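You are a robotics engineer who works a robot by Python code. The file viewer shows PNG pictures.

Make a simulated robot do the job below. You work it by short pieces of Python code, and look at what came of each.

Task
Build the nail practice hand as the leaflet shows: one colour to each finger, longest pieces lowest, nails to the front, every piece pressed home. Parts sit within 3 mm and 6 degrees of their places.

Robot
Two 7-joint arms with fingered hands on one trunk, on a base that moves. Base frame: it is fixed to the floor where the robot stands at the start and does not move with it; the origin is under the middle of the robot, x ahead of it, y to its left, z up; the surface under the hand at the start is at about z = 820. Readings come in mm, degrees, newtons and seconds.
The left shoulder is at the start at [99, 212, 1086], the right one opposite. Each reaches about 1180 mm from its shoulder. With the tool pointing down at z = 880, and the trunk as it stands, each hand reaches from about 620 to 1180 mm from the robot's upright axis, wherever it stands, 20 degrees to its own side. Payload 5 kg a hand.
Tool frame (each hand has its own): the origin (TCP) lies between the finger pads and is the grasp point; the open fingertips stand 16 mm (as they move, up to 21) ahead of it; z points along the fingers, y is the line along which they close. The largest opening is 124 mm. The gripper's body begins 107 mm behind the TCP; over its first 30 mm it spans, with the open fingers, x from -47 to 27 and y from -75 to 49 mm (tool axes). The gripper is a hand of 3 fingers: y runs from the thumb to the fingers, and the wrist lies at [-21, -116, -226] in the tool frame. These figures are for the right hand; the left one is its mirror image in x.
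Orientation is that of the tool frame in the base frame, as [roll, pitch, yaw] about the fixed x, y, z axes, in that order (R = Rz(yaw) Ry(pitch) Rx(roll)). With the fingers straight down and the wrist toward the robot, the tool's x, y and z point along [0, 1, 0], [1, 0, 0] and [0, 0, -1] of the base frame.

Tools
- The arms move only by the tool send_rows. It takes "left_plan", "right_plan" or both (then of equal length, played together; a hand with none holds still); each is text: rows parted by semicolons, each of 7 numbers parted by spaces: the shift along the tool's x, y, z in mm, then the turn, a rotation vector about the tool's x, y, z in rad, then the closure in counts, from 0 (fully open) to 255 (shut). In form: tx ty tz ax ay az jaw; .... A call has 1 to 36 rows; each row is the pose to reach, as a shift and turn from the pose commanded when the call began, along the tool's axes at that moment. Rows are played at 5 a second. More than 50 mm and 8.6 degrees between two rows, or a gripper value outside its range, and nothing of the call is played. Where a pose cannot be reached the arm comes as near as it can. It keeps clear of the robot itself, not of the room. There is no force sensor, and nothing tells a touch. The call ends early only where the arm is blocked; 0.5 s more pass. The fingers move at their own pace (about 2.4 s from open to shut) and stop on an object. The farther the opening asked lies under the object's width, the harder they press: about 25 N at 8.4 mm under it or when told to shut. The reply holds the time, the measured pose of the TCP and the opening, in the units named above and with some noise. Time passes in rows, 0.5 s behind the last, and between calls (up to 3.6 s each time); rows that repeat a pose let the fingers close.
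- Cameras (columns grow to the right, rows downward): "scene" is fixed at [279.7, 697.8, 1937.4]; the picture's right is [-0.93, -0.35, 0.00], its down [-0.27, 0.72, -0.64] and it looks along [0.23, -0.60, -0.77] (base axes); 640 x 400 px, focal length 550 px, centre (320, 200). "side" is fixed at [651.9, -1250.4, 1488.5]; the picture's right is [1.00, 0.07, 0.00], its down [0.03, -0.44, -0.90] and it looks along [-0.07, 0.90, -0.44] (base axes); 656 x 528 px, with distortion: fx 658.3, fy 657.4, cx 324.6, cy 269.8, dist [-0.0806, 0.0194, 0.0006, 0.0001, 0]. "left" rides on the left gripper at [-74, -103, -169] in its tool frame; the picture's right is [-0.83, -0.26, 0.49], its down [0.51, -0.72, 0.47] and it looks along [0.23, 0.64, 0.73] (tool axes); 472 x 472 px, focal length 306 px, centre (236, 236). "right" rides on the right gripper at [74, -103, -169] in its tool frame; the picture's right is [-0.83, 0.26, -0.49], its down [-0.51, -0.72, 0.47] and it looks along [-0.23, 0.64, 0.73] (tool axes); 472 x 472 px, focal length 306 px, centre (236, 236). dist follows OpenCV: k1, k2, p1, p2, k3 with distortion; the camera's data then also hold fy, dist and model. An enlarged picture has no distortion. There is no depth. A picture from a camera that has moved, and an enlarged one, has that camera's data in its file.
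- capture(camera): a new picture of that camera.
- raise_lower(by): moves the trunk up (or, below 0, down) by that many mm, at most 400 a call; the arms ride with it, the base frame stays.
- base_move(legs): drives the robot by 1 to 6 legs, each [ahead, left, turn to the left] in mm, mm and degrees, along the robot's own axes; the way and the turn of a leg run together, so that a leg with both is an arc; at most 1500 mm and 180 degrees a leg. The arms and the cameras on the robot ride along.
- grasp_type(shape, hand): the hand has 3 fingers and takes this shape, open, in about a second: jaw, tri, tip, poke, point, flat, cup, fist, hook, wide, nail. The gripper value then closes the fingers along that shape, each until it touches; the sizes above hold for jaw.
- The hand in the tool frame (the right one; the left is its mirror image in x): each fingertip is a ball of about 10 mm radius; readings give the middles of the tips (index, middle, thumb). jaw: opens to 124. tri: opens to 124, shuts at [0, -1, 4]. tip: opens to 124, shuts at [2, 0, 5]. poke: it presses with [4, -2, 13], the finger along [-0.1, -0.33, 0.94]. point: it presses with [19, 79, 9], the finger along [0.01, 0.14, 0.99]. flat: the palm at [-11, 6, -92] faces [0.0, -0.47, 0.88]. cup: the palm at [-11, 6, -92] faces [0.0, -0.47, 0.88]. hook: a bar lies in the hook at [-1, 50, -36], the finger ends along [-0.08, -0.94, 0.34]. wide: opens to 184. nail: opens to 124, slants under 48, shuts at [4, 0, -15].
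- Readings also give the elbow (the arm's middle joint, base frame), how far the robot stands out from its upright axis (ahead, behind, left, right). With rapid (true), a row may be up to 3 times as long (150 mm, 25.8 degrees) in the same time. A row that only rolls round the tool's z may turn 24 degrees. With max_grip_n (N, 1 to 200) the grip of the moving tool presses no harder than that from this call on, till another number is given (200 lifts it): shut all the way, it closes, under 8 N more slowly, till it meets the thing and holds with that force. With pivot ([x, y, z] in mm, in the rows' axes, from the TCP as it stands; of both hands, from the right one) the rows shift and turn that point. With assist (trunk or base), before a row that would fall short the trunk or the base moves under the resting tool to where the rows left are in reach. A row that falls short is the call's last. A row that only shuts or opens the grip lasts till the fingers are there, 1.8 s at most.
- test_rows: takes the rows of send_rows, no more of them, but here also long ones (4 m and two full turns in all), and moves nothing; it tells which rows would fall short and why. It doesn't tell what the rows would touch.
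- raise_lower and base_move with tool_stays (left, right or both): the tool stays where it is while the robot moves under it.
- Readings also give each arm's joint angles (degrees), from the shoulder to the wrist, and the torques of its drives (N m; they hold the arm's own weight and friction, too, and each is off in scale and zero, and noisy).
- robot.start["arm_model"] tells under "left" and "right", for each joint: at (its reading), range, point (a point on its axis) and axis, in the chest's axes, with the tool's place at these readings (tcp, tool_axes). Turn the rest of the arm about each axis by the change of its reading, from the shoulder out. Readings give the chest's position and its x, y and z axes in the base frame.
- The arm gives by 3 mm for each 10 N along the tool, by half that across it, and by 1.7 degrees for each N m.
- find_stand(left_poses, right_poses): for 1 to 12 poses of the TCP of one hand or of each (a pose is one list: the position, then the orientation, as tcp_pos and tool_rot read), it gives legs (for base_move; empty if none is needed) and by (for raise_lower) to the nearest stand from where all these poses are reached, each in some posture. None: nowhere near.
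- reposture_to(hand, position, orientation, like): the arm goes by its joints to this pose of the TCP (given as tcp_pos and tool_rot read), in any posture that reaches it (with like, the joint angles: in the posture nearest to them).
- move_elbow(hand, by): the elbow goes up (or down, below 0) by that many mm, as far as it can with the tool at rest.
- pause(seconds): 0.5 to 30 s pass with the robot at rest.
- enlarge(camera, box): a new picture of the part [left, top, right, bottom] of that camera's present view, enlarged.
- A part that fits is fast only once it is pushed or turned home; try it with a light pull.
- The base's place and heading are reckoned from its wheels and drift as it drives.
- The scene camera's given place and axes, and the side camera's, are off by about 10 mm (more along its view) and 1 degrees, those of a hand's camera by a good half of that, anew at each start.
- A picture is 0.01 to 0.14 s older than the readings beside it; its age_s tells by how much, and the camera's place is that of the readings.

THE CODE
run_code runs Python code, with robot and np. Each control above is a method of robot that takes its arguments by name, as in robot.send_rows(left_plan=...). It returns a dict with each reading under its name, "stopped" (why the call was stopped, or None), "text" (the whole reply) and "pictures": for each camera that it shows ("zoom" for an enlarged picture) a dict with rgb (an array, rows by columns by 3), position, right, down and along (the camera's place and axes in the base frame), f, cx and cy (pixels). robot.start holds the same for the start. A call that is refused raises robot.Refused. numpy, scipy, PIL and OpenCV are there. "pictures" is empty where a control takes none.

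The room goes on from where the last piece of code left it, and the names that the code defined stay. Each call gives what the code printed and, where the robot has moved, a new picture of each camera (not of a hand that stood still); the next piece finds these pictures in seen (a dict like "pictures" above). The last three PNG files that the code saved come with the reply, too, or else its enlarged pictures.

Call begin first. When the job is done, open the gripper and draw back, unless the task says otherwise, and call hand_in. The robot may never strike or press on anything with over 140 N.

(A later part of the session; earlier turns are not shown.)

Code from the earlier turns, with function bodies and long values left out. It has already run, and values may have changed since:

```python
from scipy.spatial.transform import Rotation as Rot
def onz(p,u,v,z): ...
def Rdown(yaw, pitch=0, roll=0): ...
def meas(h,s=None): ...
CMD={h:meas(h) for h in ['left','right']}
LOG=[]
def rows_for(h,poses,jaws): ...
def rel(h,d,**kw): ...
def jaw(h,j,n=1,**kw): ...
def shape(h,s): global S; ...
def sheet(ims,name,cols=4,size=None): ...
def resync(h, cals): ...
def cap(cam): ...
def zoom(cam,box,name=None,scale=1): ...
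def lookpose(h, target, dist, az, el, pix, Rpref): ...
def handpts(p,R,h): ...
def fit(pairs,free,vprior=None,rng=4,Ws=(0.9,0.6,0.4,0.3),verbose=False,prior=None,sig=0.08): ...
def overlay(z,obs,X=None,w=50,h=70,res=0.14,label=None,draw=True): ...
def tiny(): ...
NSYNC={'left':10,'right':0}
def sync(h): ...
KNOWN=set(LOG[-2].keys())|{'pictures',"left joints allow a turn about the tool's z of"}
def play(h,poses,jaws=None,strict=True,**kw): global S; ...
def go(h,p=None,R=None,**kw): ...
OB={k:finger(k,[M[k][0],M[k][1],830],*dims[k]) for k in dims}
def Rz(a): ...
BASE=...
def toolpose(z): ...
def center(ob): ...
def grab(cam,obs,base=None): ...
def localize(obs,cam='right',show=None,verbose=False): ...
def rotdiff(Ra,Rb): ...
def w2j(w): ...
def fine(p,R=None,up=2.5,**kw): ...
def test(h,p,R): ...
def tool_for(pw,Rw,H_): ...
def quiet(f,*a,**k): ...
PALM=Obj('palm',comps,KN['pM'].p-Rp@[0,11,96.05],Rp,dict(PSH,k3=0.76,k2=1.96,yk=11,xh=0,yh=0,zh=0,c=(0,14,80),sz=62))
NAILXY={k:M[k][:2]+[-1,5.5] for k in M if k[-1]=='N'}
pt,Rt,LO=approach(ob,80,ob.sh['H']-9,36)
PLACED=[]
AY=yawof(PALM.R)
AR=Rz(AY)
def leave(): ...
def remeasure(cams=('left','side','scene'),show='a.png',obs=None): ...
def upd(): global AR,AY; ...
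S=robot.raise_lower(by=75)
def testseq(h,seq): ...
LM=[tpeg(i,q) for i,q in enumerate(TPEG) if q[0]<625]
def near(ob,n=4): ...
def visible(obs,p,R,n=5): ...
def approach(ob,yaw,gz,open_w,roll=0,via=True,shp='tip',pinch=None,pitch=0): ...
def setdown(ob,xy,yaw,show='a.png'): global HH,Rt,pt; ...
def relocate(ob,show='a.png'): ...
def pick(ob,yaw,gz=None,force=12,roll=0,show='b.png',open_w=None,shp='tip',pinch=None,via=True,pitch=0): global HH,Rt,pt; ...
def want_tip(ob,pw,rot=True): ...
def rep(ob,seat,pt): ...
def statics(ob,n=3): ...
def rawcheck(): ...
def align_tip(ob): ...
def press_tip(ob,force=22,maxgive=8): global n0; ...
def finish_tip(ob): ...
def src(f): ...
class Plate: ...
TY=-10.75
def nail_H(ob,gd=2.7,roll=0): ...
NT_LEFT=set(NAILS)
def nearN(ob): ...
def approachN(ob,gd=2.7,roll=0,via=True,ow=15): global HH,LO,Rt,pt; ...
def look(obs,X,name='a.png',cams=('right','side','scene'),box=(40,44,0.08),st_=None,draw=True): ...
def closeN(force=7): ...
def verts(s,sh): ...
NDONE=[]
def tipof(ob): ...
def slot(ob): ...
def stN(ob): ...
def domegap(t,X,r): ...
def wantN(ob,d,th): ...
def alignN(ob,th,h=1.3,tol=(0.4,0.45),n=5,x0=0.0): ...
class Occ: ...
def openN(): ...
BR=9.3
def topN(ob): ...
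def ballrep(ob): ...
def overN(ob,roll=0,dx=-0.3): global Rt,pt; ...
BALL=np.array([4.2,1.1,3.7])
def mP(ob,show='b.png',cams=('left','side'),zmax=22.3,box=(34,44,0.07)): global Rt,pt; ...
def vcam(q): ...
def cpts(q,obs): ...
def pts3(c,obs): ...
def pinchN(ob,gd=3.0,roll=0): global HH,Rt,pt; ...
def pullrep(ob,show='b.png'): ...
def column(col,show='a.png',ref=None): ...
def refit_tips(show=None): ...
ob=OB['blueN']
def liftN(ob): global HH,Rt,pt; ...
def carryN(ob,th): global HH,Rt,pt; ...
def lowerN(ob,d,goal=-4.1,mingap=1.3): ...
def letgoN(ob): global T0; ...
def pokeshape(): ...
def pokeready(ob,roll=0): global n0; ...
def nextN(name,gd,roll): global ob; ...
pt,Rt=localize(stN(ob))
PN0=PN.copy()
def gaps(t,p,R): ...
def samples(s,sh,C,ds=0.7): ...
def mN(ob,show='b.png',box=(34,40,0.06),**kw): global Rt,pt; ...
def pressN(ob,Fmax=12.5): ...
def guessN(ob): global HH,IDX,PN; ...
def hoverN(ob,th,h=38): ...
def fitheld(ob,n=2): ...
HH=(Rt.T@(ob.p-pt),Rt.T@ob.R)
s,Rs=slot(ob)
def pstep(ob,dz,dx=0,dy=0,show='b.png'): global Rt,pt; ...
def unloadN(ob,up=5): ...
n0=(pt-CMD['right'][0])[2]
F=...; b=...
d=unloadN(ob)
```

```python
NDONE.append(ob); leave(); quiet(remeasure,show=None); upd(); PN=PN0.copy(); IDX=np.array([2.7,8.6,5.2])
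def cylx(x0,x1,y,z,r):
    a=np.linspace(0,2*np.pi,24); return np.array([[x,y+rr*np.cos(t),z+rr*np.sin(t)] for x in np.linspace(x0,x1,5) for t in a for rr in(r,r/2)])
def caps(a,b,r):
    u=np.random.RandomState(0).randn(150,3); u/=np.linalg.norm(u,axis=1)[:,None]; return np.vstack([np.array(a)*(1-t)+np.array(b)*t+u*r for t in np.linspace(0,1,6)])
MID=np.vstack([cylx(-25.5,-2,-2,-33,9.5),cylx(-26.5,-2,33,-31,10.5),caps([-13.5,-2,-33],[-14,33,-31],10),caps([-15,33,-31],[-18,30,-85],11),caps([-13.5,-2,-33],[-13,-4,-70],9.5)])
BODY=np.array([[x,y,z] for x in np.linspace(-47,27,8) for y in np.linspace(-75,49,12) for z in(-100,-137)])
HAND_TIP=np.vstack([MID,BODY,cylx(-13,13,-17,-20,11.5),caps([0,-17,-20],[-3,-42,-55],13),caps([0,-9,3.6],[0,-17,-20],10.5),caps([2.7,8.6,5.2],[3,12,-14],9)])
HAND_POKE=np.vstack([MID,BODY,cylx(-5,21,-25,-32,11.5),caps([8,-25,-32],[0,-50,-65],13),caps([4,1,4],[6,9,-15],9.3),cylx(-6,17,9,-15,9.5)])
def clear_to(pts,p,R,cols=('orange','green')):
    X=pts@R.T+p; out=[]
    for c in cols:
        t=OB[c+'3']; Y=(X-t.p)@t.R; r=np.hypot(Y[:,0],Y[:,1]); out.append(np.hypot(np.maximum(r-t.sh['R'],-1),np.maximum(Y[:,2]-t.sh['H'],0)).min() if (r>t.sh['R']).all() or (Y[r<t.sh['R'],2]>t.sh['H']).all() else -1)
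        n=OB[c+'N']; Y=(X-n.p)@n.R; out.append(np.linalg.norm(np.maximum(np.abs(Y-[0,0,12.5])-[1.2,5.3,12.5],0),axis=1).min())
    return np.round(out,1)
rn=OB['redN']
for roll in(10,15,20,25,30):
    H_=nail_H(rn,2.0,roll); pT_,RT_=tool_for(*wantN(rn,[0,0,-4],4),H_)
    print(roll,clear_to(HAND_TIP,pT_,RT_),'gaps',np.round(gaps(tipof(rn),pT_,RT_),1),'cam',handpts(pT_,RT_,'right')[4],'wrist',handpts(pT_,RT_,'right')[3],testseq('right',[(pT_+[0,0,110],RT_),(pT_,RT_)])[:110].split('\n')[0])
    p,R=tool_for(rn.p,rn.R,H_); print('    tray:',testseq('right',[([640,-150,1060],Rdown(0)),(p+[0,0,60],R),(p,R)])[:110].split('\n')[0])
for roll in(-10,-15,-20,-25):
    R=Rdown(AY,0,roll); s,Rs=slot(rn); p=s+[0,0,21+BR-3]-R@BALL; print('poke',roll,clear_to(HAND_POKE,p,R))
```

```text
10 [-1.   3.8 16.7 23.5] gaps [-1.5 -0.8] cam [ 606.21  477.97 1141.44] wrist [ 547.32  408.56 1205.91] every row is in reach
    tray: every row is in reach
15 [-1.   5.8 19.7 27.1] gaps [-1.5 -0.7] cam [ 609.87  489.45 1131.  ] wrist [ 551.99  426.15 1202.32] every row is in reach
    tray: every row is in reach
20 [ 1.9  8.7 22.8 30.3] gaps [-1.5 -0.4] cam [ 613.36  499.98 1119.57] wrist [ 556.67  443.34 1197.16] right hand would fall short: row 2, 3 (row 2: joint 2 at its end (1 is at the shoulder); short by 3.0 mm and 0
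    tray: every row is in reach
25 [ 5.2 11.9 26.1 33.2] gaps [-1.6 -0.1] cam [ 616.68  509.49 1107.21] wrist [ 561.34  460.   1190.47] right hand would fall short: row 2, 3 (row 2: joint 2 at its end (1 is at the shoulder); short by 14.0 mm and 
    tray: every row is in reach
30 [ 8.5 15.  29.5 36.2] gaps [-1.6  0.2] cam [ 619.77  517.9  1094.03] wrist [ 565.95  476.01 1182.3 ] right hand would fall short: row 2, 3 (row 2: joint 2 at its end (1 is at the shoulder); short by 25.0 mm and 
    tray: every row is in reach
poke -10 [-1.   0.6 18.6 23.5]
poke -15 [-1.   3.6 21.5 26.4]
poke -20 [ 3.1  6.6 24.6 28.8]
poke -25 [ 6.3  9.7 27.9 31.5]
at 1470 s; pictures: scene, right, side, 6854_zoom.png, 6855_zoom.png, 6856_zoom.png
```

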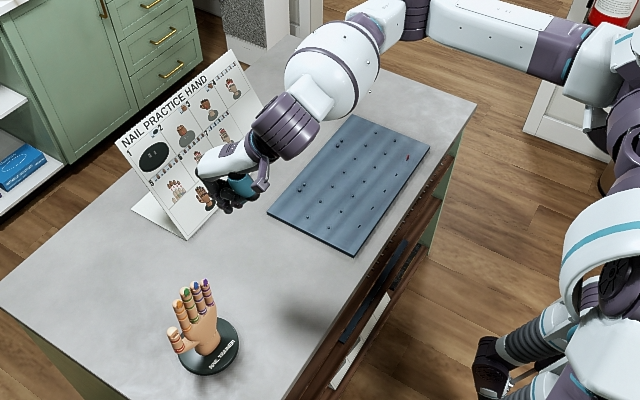

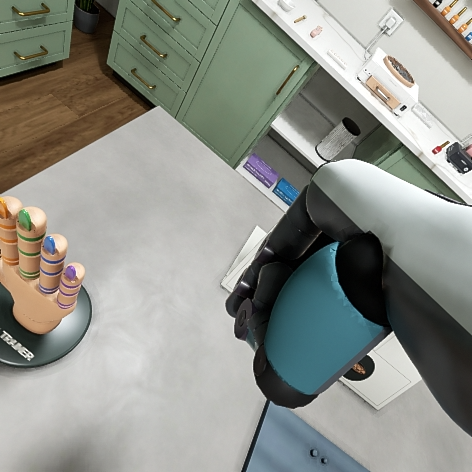

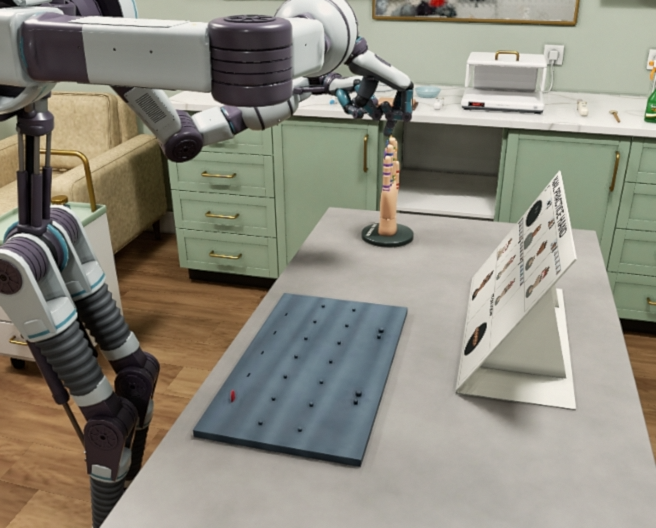

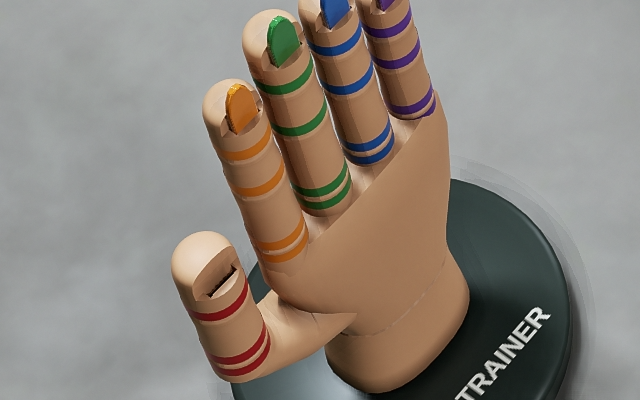

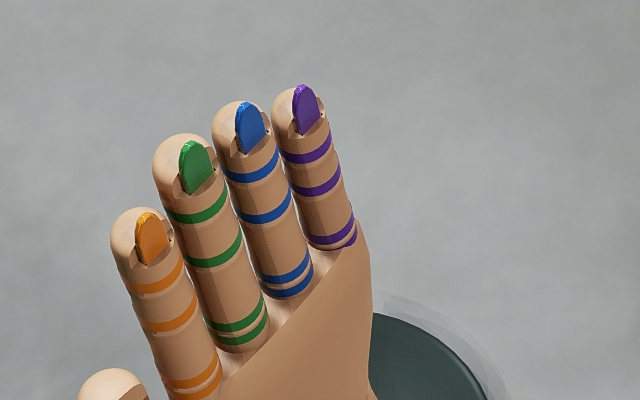

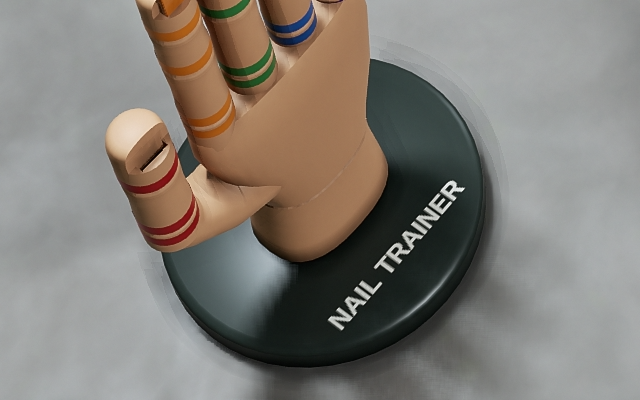

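```python
H_=nail_H(rn,2.0,25); pT_,RT_=tool_for(*wantN(rn,[0,0,-4],4),H_)
print(testseq('right',[(pT_+[0,0,110],RT_),(pT_,RT_)]))
print(testseq('right',[(pT_+[0,70,110],RT_),(pT_+[0,40,0],RT_)]))
p,R=tool_for(rn.p,rn.R,H_)
po=lambda p,R:[float(x) for x in np.r_[p,Rot.from_matrix(R).as_euler('xyz',degrees=True)]]
r=robot.find_stand(right_poses=[po(pT_,RT_),po(pT_+[0,40,110],RT_),po(pT_+[0,40,0],RT_),po(p,R)]); print(r['text'])
print(S['stands out'],robot.start['arm_model']['right'][:3] if isinstance(robot.start['arm_model']['right'],list) else robot.start['arm_model']['right'])
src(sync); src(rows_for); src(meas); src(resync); tiny()
```

```text
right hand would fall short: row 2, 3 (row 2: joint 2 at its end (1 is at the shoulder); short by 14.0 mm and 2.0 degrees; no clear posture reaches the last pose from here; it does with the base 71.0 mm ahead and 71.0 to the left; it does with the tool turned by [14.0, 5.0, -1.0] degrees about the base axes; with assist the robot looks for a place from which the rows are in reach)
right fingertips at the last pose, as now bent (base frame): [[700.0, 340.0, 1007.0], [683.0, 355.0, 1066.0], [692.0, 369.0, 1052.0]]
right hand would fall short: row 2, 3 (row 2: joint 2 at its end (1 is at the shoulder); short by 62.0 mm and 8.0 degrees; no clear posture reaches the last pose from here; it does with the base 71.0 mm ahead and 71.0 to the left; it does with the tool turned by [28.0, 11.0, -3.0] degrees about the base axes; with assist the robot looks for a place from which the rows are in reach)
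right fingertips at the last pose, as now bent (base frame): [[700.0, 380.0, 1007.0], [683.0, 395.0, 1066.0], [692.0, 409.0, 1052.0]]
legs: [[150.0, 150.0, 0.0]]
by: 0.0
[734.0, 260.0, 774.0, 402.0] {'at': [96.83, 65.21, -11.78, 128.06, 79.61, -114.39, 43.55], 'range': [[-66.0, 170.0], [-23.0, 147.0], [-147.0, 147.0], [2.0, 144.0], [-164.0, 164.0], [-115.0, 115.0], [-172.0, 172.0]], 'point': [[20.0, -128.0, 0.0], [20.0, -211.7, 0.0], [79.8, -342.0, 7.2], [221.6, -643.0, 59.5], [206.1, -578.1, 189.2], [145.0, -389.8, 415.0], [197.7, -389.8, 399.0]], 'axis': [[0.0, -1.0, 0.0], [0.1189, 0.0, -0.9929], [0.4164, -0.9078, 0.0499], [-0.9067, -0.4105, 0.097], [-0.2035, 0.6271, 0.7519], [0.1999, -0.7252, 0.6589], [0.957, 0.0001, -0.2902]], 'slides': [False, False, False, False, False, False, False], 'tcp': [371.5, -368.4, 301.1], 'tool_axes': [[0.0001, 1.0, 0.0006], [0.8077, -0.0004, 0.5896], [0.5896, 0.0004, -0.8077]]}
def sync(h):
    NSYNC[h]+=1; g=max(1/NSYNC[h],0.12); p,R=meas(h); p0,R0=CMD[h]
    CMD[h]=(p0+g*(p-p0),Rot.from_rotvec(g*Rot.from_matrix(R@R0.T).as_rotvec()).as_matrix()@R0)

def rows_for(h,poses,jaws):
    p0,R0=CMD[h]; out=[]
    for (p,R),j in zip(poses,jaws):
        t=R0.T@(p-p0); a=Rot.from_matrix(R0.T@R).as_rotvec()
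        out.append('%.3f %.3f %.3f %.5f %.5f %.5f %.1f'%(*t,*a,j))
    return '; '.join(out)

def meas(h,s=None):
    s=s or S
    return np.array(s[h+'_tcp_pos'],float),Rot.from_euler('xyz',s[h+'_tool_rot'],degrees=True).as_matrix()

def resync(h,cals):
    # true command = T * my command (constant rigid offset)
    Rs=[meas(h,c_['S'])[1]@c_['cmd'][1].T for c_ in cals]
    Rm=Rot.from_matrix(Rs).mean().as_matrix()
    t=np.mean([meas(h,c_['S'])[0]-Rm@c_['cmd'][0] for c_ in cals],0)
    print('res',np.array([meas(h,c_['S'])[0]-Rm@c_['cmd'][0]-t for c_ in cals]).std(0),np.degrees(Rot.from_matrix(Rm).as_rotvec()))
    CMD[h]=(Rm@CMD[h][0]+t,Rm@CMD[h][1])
at 1470 s; pictures: scene, side, t.png
```

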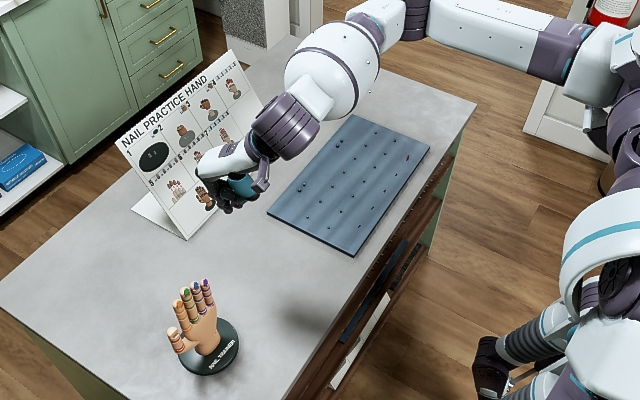

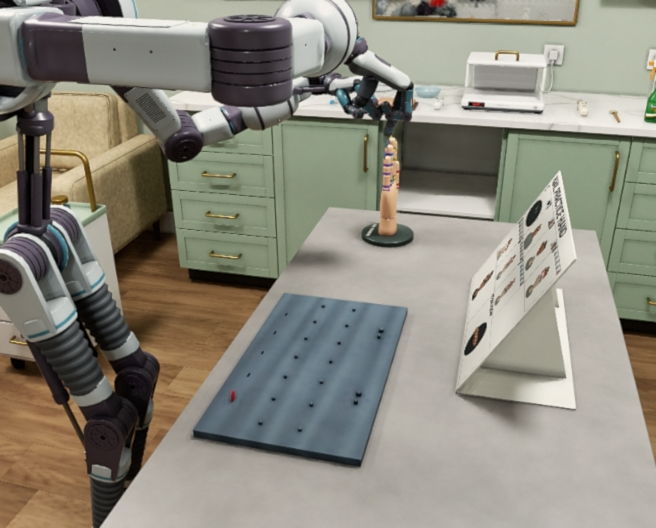

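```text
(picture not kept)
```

```python
z=zoom('side',[0,130,260,400]); sd2=cap('side'); sc2=cap('scene')
for uv in [(30,383),(60,362),(112,352),(150,290),(270,280),(180,275)]: print(uv,onz(sd2,*uv,0))
print(robot.start['stands out'],S['left_elbow'])
sheet([z['rgb'],zoom('scene',[400,200,640,400])['rgb']],'a.png')
```

```text
(30, 383) [-637.84  686.26    0.  ]
(60, 362) [-581.04  833.43    0.  ]
(112, 352) [-394.23  919.85    0.  ]
(150, 290) [-402.92 1459.93    0.  ]
(270, 280) [ 162.42 1598.28    0.  ]
(180, 275) [-299.67 1626.48    0.  ]
[792.0, 297.0, 535.0, 739.0] [104.0, 525.8, 1011.7]
at 1470 s; pictures: a.png
```

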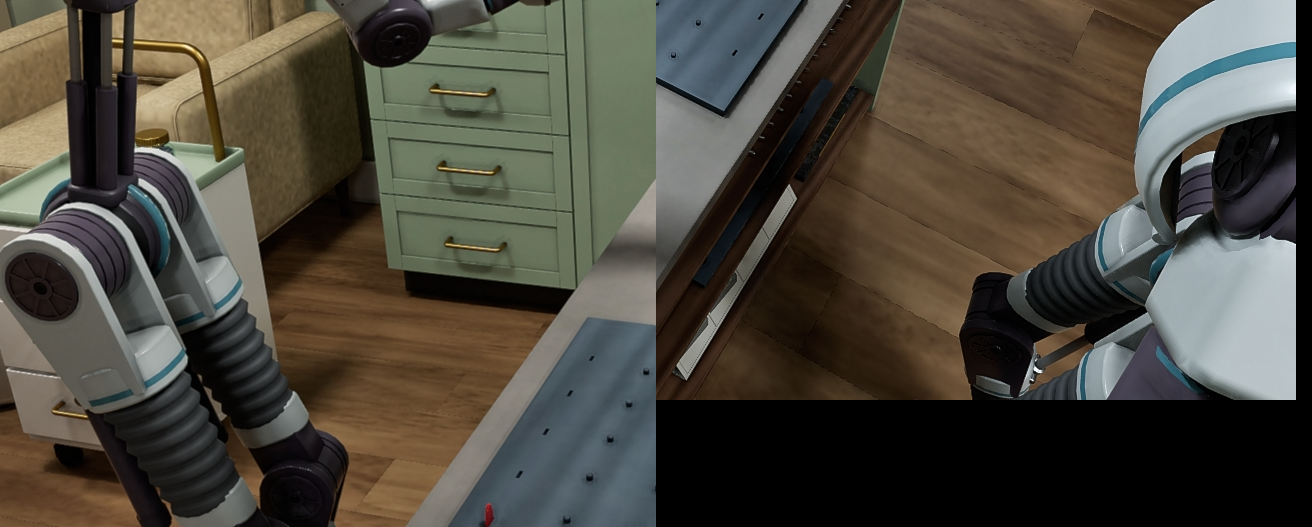

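```python
go('right',[630,-130,1120],Rdown(0),hold=2)
pre={h:(CMD[h][0]-meas(h)[0]) for h in('left','right')}
S=robot.base_move(legs=[[0,170,0]]); print(S['stopped'],S['robot x, y, heading'],S['right_tcp_pos'],S['left_tcp_pos'],S['chest position'],[k for k in S if k not in KNOWN])
S=robot.pause(seconds=2); print(S['robot x, y, heading'],S['right_tcp_pos'],S['left_tcp_pos'],S['chest position'])
for h in('left','right'): CMD[h]=meas(h); NSYNC[h]=1
ims=[]
for cam,obs in(('left',[OB['red3'],BASE]),('right',[rn]+LM[:4])):
    for z,o_ in grab(cam,obs)[:3]: ims.append(overlay(z,[o_],center(o_),60,60,0.2))
sheet(ims,'a.png',5)
```

```text
None [-2.7, 168.0, -0.1] [629.3, 39.3, 1120.3] [643.2, 696.2, 1056.7] [-3.5, 169.6, 1369.1] []
[-2.7, 168.5, -0.1] [628.3, 39.2, 1120.5] [643.7, 697.7, 1057.0] [-3.6, 171.3, 1369.0]
at 1477 s; pictures: scene, right, left, side, a.png
```

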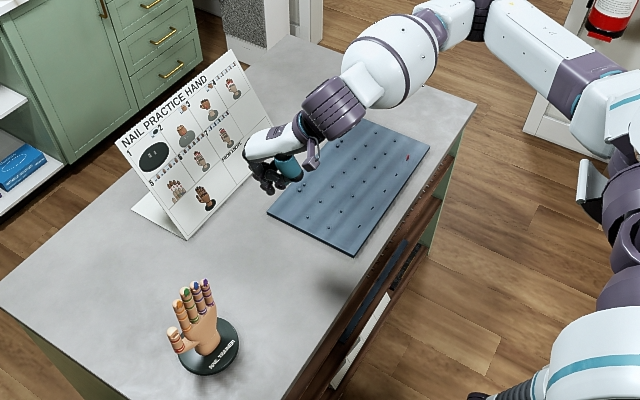

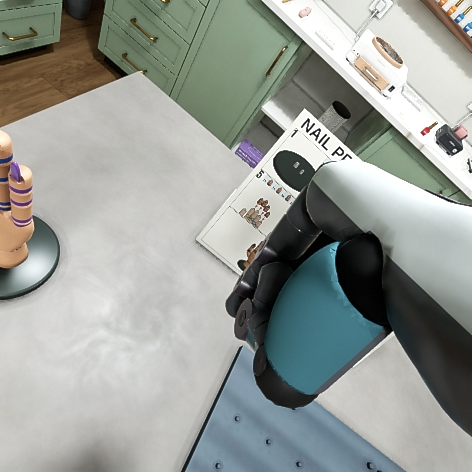

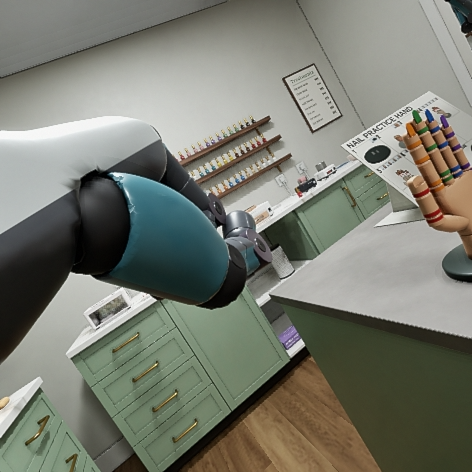

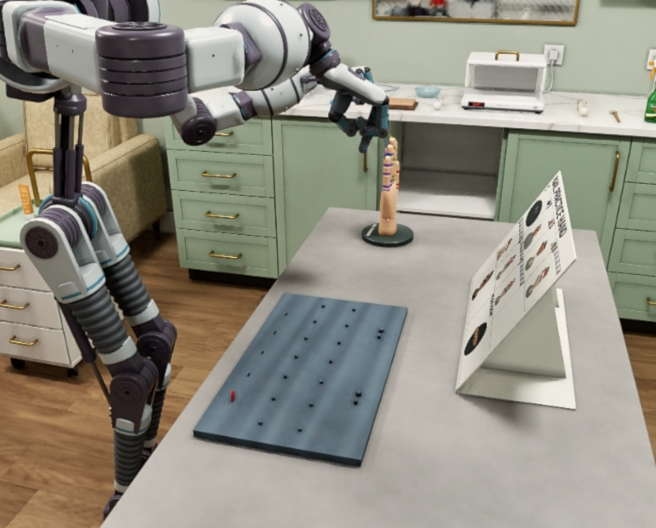

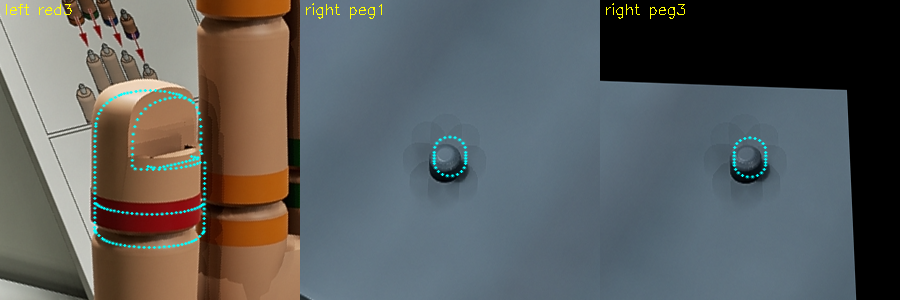

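```python
go('right',[670,170,1140],Rdown(-10),hold=3)
for i in range(2):
    b=cap('right'); p0,R0=toolpose(b); obs=[PALM,BASE,OB['red3'],OB['green2'],OB['purple1']]+visible(LM,*CMD['right'],n=6)
    ps=grab('right',obs,dict(b)); res=fit(ps,{},{ps[0][0]['view']:(3,0.4)},rng=4); p1,R1=toolpose(ps[0][0])
    print([o_.name for z,o_ in ps],'true-read',p1-p0,rotdiff(R1,R0),'true-cmd',p1-CMD['right'][0],rotdiff(R1,CMD['right'][1]))
    rel('right',[-20,-60,-30],hold=3)
H_=nail_H(rn,2.0,25); pT_,RT_=tool_for(*wantN(rn,[0,0,-4],4),H_); p,R=tool_for(rn.p,rn.R,H_)
print(testseq('right',[([640,-150,1060],Rdown(0)),(p+[0,0,60],R),(p,R),(p+[0,0,80],R),([640,-80,1060],R),([680,140,1140],RT_),(pT_+[0,0,130],RT_),(pT_+[0,30,110],RT_),(pT_+[0,25,30],RT_),(pT_,RT_)])[:400])
ims=[]
for dist,az,el,pix in[(430,126,8,(370,200)),(430,140,5,(380,220)),(450,100,5,(380,220)),(400,150,5,(400,220))]:
    pL,RL=lookpose('left',slot(rn)[0]+[0,0,10],dist,az,el,pix,CMD['left'][1]); a=np.vstack([handpts(pT_+dd,RT_,'right') for dd in([0,0,0],[0,30,0],[0,30,60],[0,30,120])]); b_=handpts(pL,RL,'left')
    print(az,pL,'dist to right hand %.0f'%np.linalg.norm(a[:,None]-b_[None],axis=2).min(),'lowest',b_[:,2].min().round(),test('left',pL,RL)[:120].split('\n')[0])
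tiny()
```

```text
['palm', 'base', 'red3', 'green2', 'purple1', 'peg1'] true-read [-0.58 -1.63 -0.36] [-0.11  0.06  0.06] true-cmd [-0.86 -1.11  0.04] [0.06 0.05 0.04]
['palm', 'base', 'green2', 'purple1', 'peg3'] true-read [-0.78 -2.11  0.25] [-0.23  0.03  0.02] true-cmd [-0.48  0.13  0.92] [-0.01  0.04  0.09]
every row is in reach
right fingertips at the last pose, as now bent (base frame): [[701.0, 340.0, 1008.0], [684.0, 355.0, 1067.0], [693.0, 369.0, 1053.0]]
126 [ 636.79  596.45 1022.54] dist to right hand 71 lowest 972.0 every row is in reach
140 [ 576.41  572.32 1025.85] dist to right hand 28 lowest 969.0 every row is in reach
100 [ 752.79  617.74 1015.05] dist to right hand 168 lowest 960.0 every row is in reach
150 [ 563.6   541.1  1031.82] dist to right hand 26 lowest 974.0 every row is in reach
at 1482 s; pictures: scene, right, side, t.png
```

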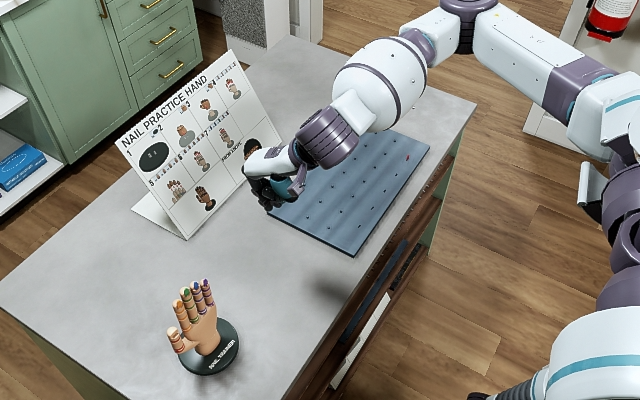

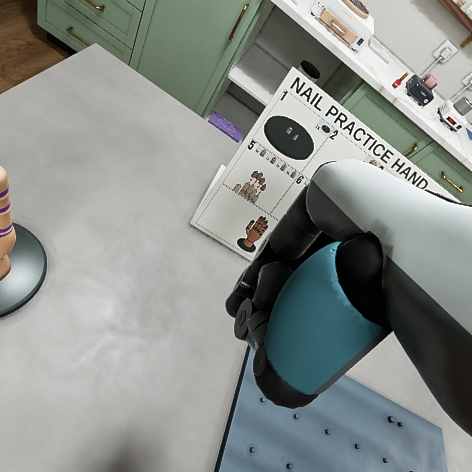

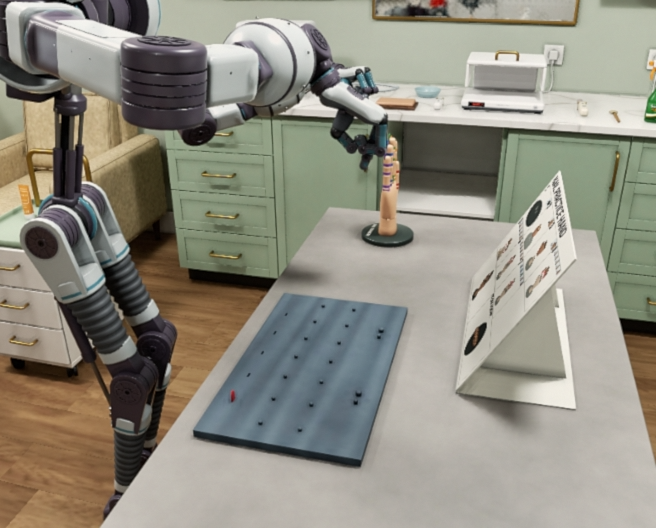

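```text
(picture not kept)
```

```python
pT_,RT_=tool_for(*wantN(rn,[0,0,-4],4),H_); a=np.vstack([handpts(pT_+dd,RT_,'right') for dd in([0,0,0],[0,25,0],[0,25,60],[0,25,120])])
LA=lookpose('left',slot(rn)[0]+[0,0,10],500,118,8,(385,185),CMD['left'][1]); LB=lookpose('left',slot(rn)[0]+[0,0,10],470,84,8,(385,185),CMD['left'][1])
for L in(LA,LB): print(L[0],'%.0f'%np.linalg.norm(a[:,None]-handpts(*L,'left')[None],axis=2).min(),handpts(*L,'left')[:,2].min(),test('left',*L)[:200].split('\n')[0])
go('left',*LA,hold=2)
shape('right','tip'); jaw('right',0,3); ob=rn; approachN(ob,2.3,25); print(S['right_fingertips']); look([ob],ob.p+[0,0,24],'c.png',st_=LO[1:],box=(36,40,0.1))
```

```text
[ 645.99  674.33 1026.99] 127 977.3027631849261 every row is in reach
[ 838.63  619.33 1012.07] 235 964.0913327397918 left hand would fall short: row 5, 6, 7 (row 5: the arm is stretched; short by 6.0 mm and 1.0 degrees; the last pose is in reach with the trunk moved by -100.0 mm; with assist the robot looks for a pl
['redN', 'peg10', 'peg15', 'peg11', 'peg8', 'peg9']
 servo err [ 0.96  2.2  -2.22] [-0.01 -0.14  0.03]
 servo err [ 0.13 -0.07 -0.65] [ 0.01 -0.12  0.04]
 servo err [ 0.28 -0.21 -0.31] [ 0.   -0.15  0.04]
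[[2.7, 17.3, 5.3], [-13.4, -4.5, -57.1], [0.1, -18.3, 3.0]]
at 1500 s; pictures: scene, right, left, side, c.png
```

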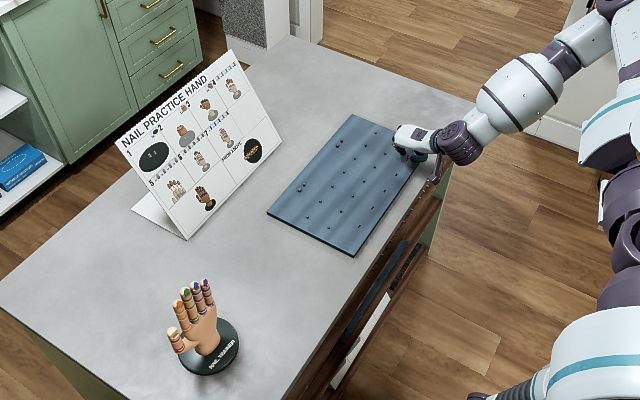

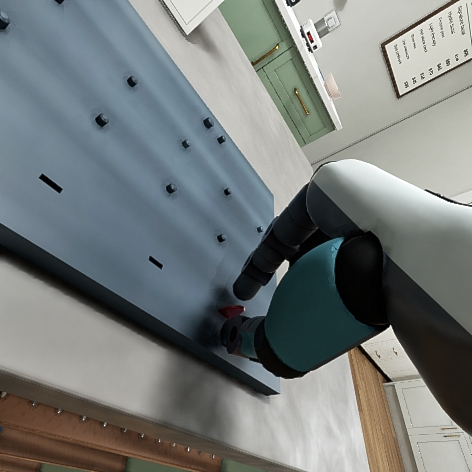

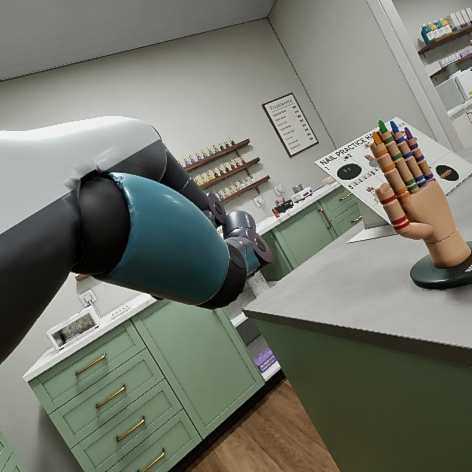

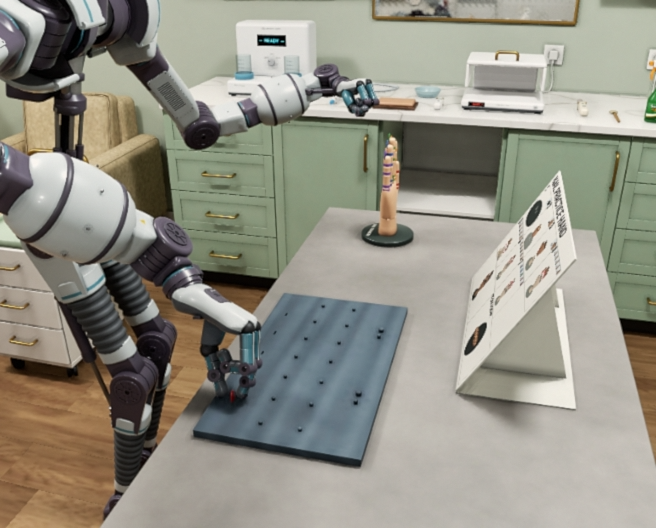

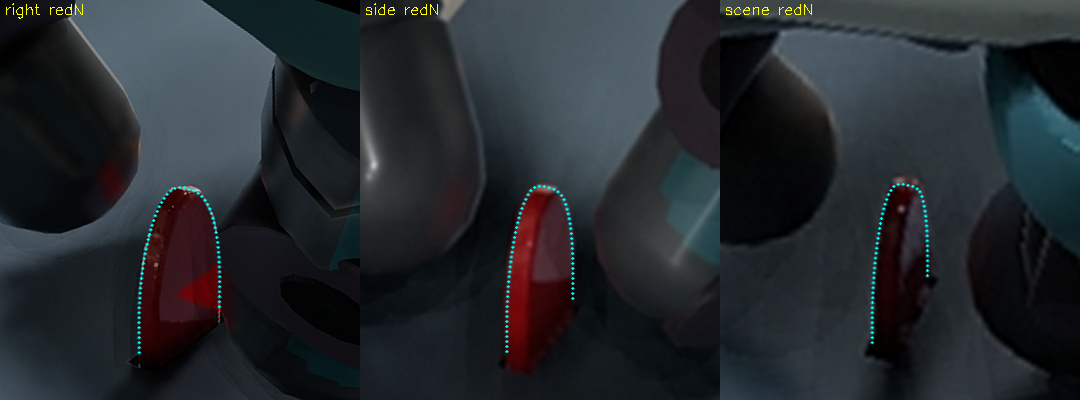

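```python
liftN(ob); guessN(ob)
p,R=CMD['right']; go('right',[p[0]+10,p[1],930],step=12); go('right',[640,-80,1060],step=22)
pT_,RT_=tool_for(*wantN(ob,[-2,0,105],5),HH); print(pT_)
go('right',[670,140,1145],RT_,step=22); go('right',[pT_[0],pT_[1],1145],RT_,step=18); go('right',pT_,RT_,step=10,hold=3)
print(S['right_fingertips'])
def stN(ob):
    t=tipof(ob); return [PALM,BASE]+[OB[k] for k in('red3','red1','orange1','orange2')]
d=mN(ob,show=None); look([ob],ob.p+[0,0,10],'b.png',cams=('left','side'),st_=stN(ob),box=(30,36,0.05))
```

```text
5.2 [[3.8, 12.5, 4.4], [-13.3, -4.0, -57.8], [0.9, -13.4, 3.0]]
tip distance 26.1
guess pinch [-0.2   1.65 23.61] [2.52 1.1  3.78]
[ 693.72  339.19 1120.89]
[[3.8, 12.5, 4.4], [-13.3, -4.0, -57.8], [0.9, -13.4, 3.0]]
  foot-slot [ -2.28  -1.79 104.62] tilt [-4.92  0.04] yaw -0.2 gap 108.0 108.8 true-cmd [-0.78 -1.57 -0.38] [3.8, 12.5, 4.4]
at 1526 s; pictures: scene, right, side, a.png, b.png
```

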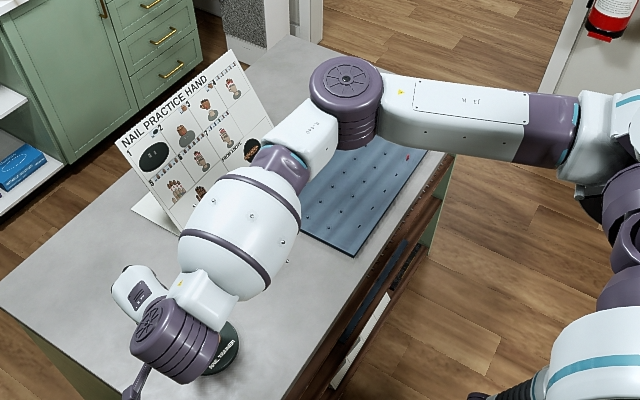

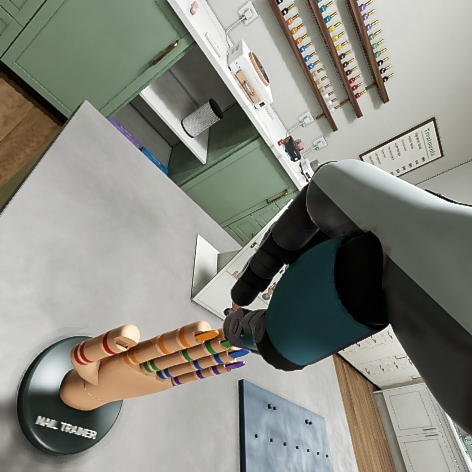

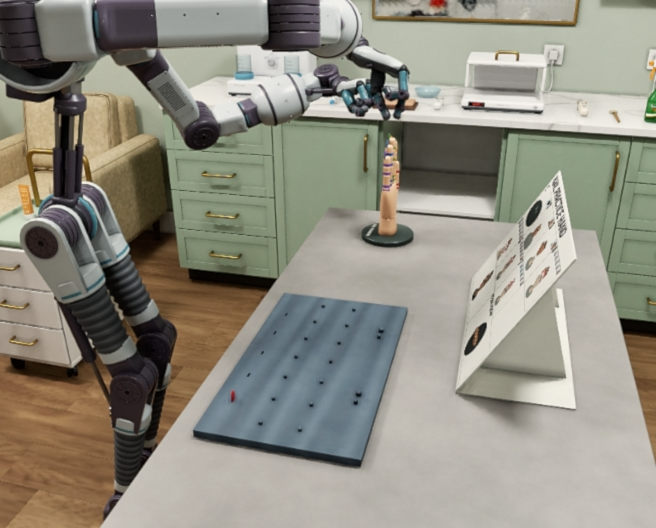

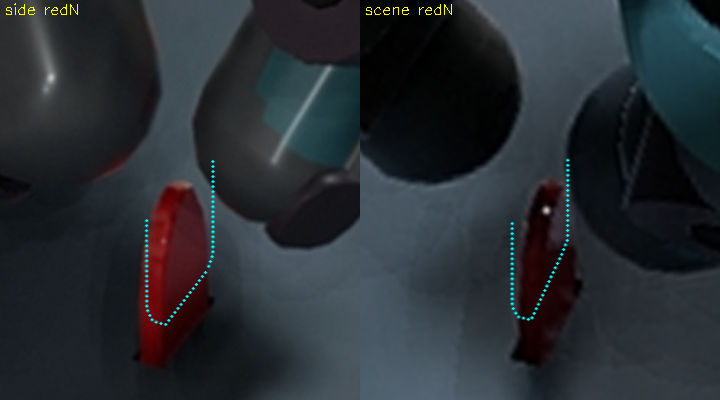

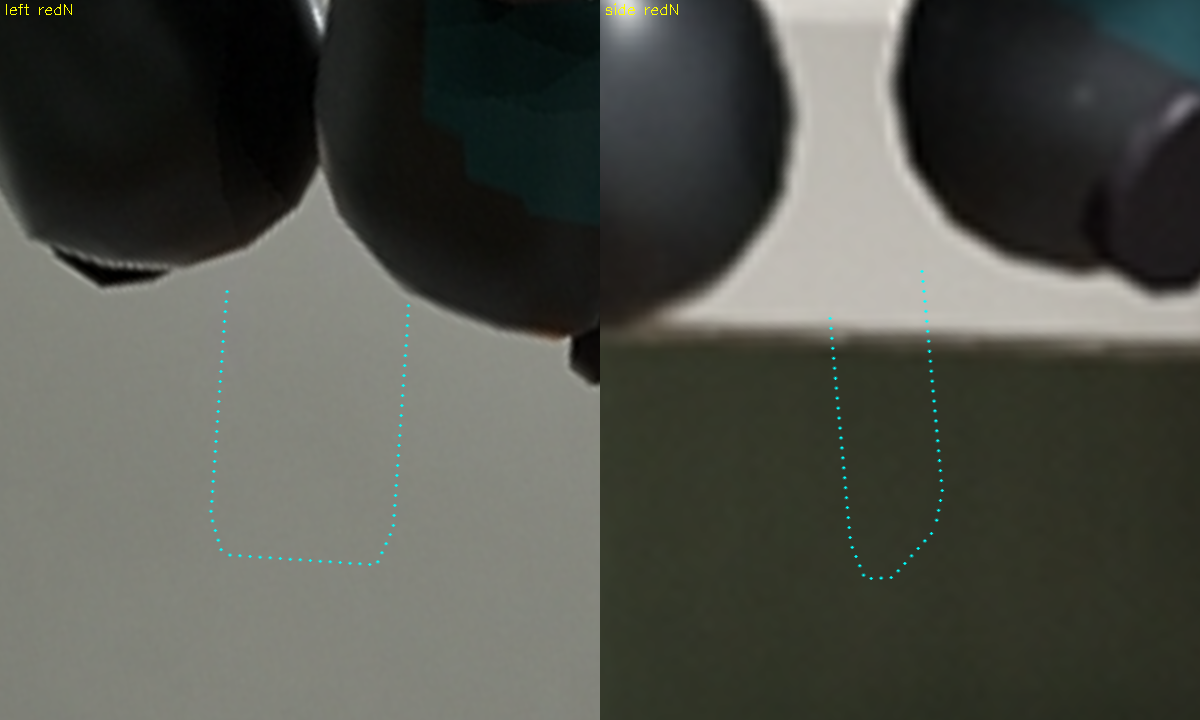

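```python
print([(l['time_s'],l['right_grip_width']) for l in LOG[-14:]])
go('right',[*CMD['right'][0][:2],1150],step=15); go('right',[670,140,1145],step=25)
NT_LEFT.add('redN'); ob.p=np.r_[NAILXY['redN'],827.85]; ob.R=Rz(TY); ob.sh['zmin']=8.1; ob.sh.pop('zmax',None); PN=PN0.copy(); IDX=np.array([2.7,8.6,5.2])
jaw('right',w2j(30),4,max_grip_n=200)
approachN(ob,2.4,25); print(S['right_fingertips']); look([ob],ob.p+[0,0,24],'c.png',st_=LO[1:],box=(36,40,0.1))
```

```text
[(1490.6, 14.8), (1493.9, 14.9), (1495.7, 14.9), (1497.6, 14.9), (1498.5, 14.9), (1499.6, 15.1), (1501.9, 6.9), (1507.9, 5.2), (1509.6, 5.2), (1512.6, 5.1), (1517.9, 5.1), (1521.2, 5.1), (1524.4, 5.1), (1526.2, 5.1)]
['redN', 'peg10', 'peg15', 'peg11', 'peg8', 'peg9']
 servo err [ 0.01  2.14 -1.21] [ 0.2   0.08 -0.03]
 servo err [ 0.3  -0.1  -0.55] [-0.31 -0.1  -0.03]
 servo err [-0.83 -0.24 -0.23] [-0.31 -0.16 -0.06]
 servo err [ 0.6  -0.97 -0.48] [-0.32 -0.17 -0.03]
 servo err [-0.16  1.42  0.28] [-0.28 -0.12 -0.02]
[[0.6, 16.6, 4.8], [-12.7, -4.7, -56.6], [-0.4, -18.7, 3.0]]
at 1547 s; pictures: scene, right, side, c.png
```

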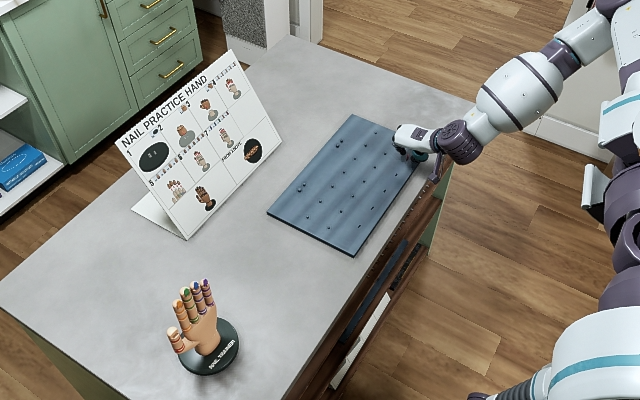

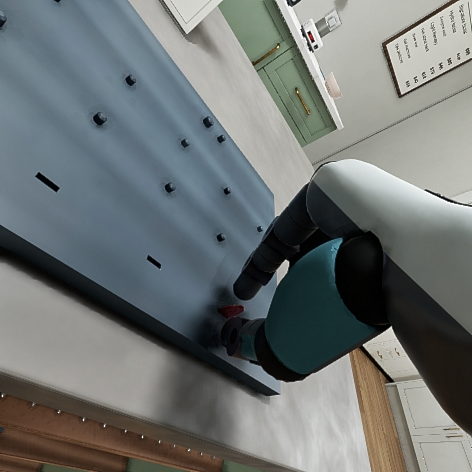

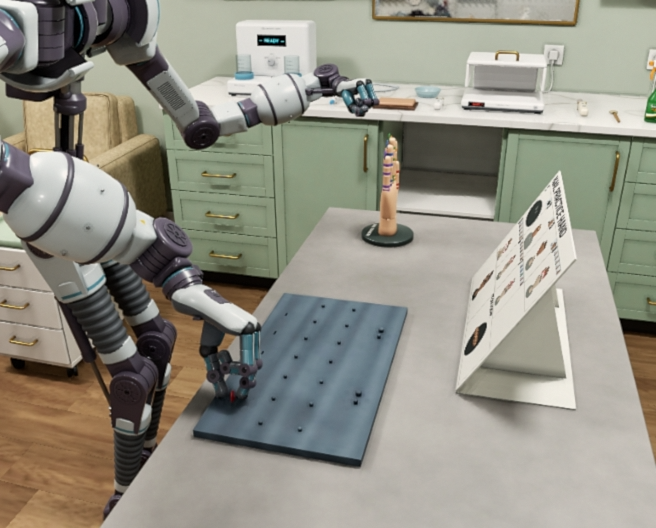

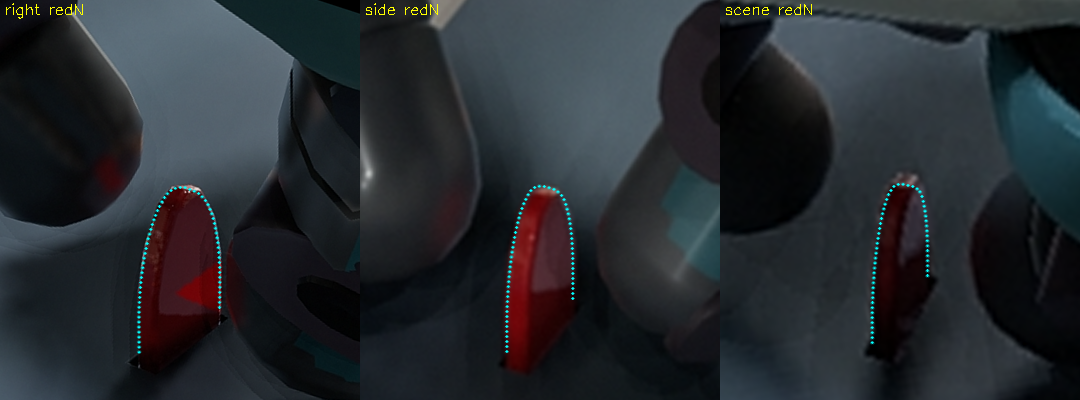

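```python
pg_,Rg=tool_for(ob.p,ob.R,HH); pg_=pg_+[0,-0.6,0]
for i in range(5):
    pt,Rt=localize(LO); e=pg_-pt; print(e)
    if np.abs(e[:2]).max()<0.55 and abs(e[2])<0.35: break
    fine(CMD['right'][0]+0.7*e)
HH=(Rt.T@(ob.p-pt),Rt.T@ob.R)
play('right',[CMD['right']]*3,[w2j(w) for w in(11.5,8,8)],max_grip_n=200); print(S['right_grip_width'],S['right_fingertips'])
jaw('right',255,6,max_grip_n=8); print(S['right_grip_width'],S['right_fingertips'])
f=np.array(S['right_fingertips']); print(np.linalg.norm(f[0]-f[2]))
look([ob],ob.p+[0,0,20],'a.png',st_=LO[1:],box=(36,40,0.08))
```

```text
[-0.15  0.82  0.28]
[ 0.37 -0.71 -0.26]
[-0.03 -0.   -0.46]
[-0.26 -0.33 -0.19]
10.6 [[3.8, 8.8, 3.3], [-13.0, -3.7, -67.3], [0.1, -9.0, 0.6]]
6.8 [[3.8, 9.4, 3.8], [-14.1, -3.6, -71.1], [-0.2, -8.6, 2.1]]
18.517289218457435
at 1553 s; pictures: scene, right, side, a.png
```

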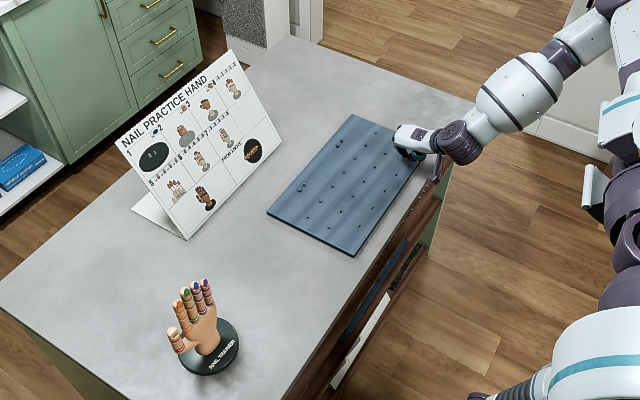

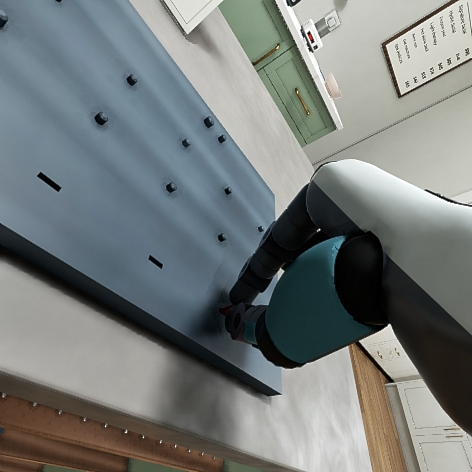

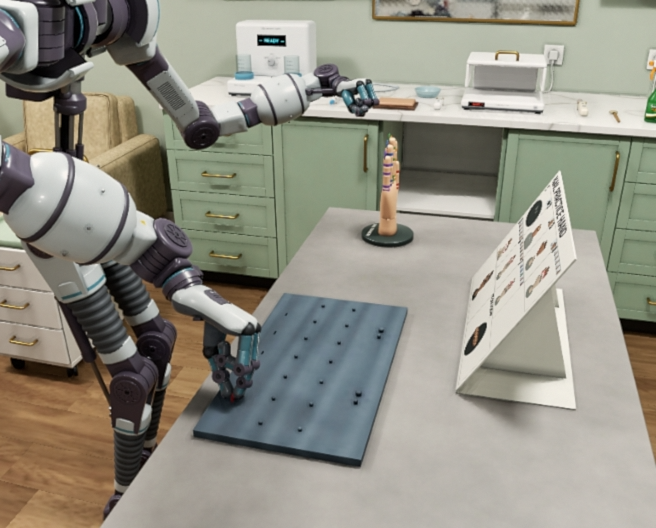

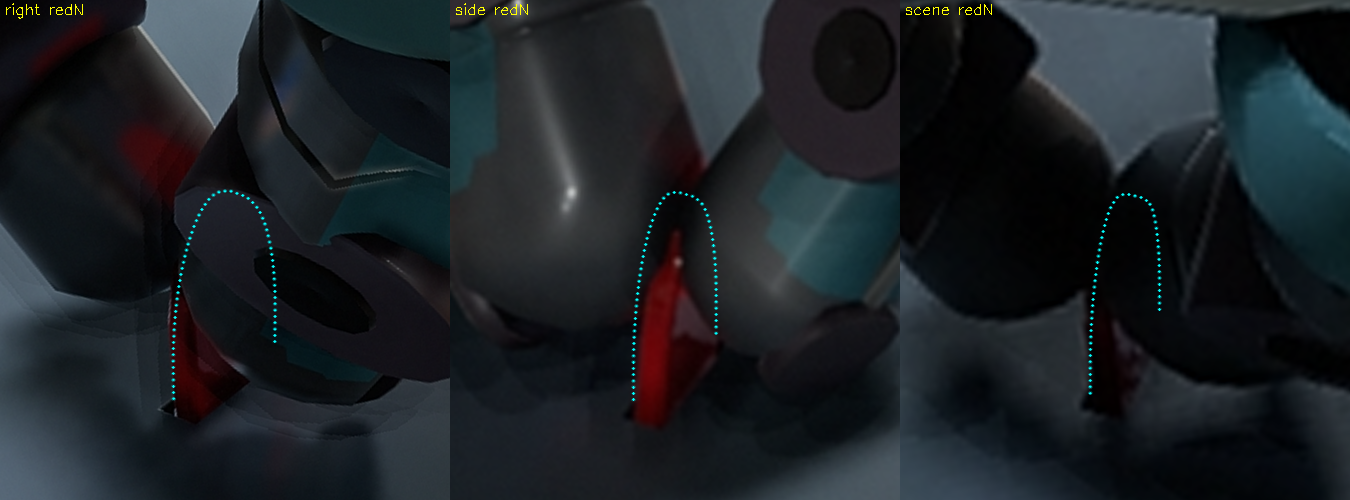

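```python
for i in range(3):
    jaw('right',255,2,max_grip_n=8); f=np.array(S['right_fingertips']); Pf=f[2]+(f[0]-f[2])*0.56; print(S['right_grip_width'],f[0],f[2],'pinch in nail',HH[1].T@(Pf-HH[0]))
print([(l['time_s'],l['right_grip_width'],l['right_fingertips'][0],l['right_fingertips'][2]) for l in LOG if l['right_shape']=='tip' and 1405<l['time_s']<1432])
tiny()
```

```text
5.6 [3.8 9.4 3.8] [ 0.1 -9.5  2.4] pinch in nail [ 0.56  1.22 24.07]
5.3 [3.8 9.4 3.8] [ 0.1 -9.5  2.4] pinch in nail [ 0.56  1.22 24.07]
5.3 [3.8 9.4 3.8] [ 0.1 -9.5  2.4] pinch in nail [ 0.56  1.22 24.07]
[(1406.0, 13.9, [1.9, 17.0, 4.9], [0.1, -17.9, 3.5]), (1407.9, 13.9, [1.9, 17.0, 4.9], [0.1, -17.9, 3.5]), (1408.8, 13.9, [1.9, 17.0, 4.9], [0.1, -17.9, 3.5]), (1410.2, 14.0, [1.9, 17.0, 4.9], [-1.4, -17.3, 3.8]), (1412.1, 6.5, [3.1, 11.4, 3.6], [0.7, -8.8, 2.8]), (1413.3, 6.0, [3.3, 10.0, 4.1], [0.7, -8.8, 2.8]), (1415.0, 6.0, [3.3, 10.0, 4.1], [0.7, -8.8, 2.8]), (1417.1, 6.0, [3.3, 10.0, 4.1], [0.7, -8.8, 2.8]), (1421.5, 4.8, [3.6, 10.8, 3.6], [0.0, -8.1, 2.5]), (1424.6, 4.1, [3.6, 10.8, 3.6], [1.4, -9.4, 2.7]), (1427.4, 4.1, [3.6, 10.8, 3.6], [1.3, -8.3, 2.9]), (1428.9, 4.1, [3.6, 10.8, 3.6], [1.3, -8.3, 2.9]), (1431.1, 4.1, [3.6, 10.8, 3.6], [1.3, -8.3, 2.9])]
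at 1555 s; pictures: scene, side, t.png
```

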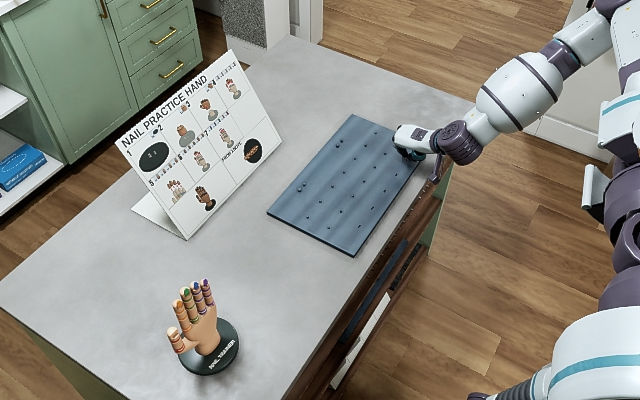

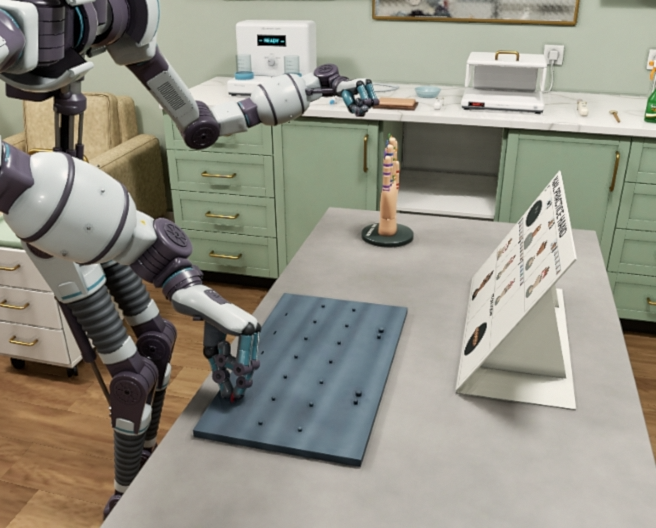

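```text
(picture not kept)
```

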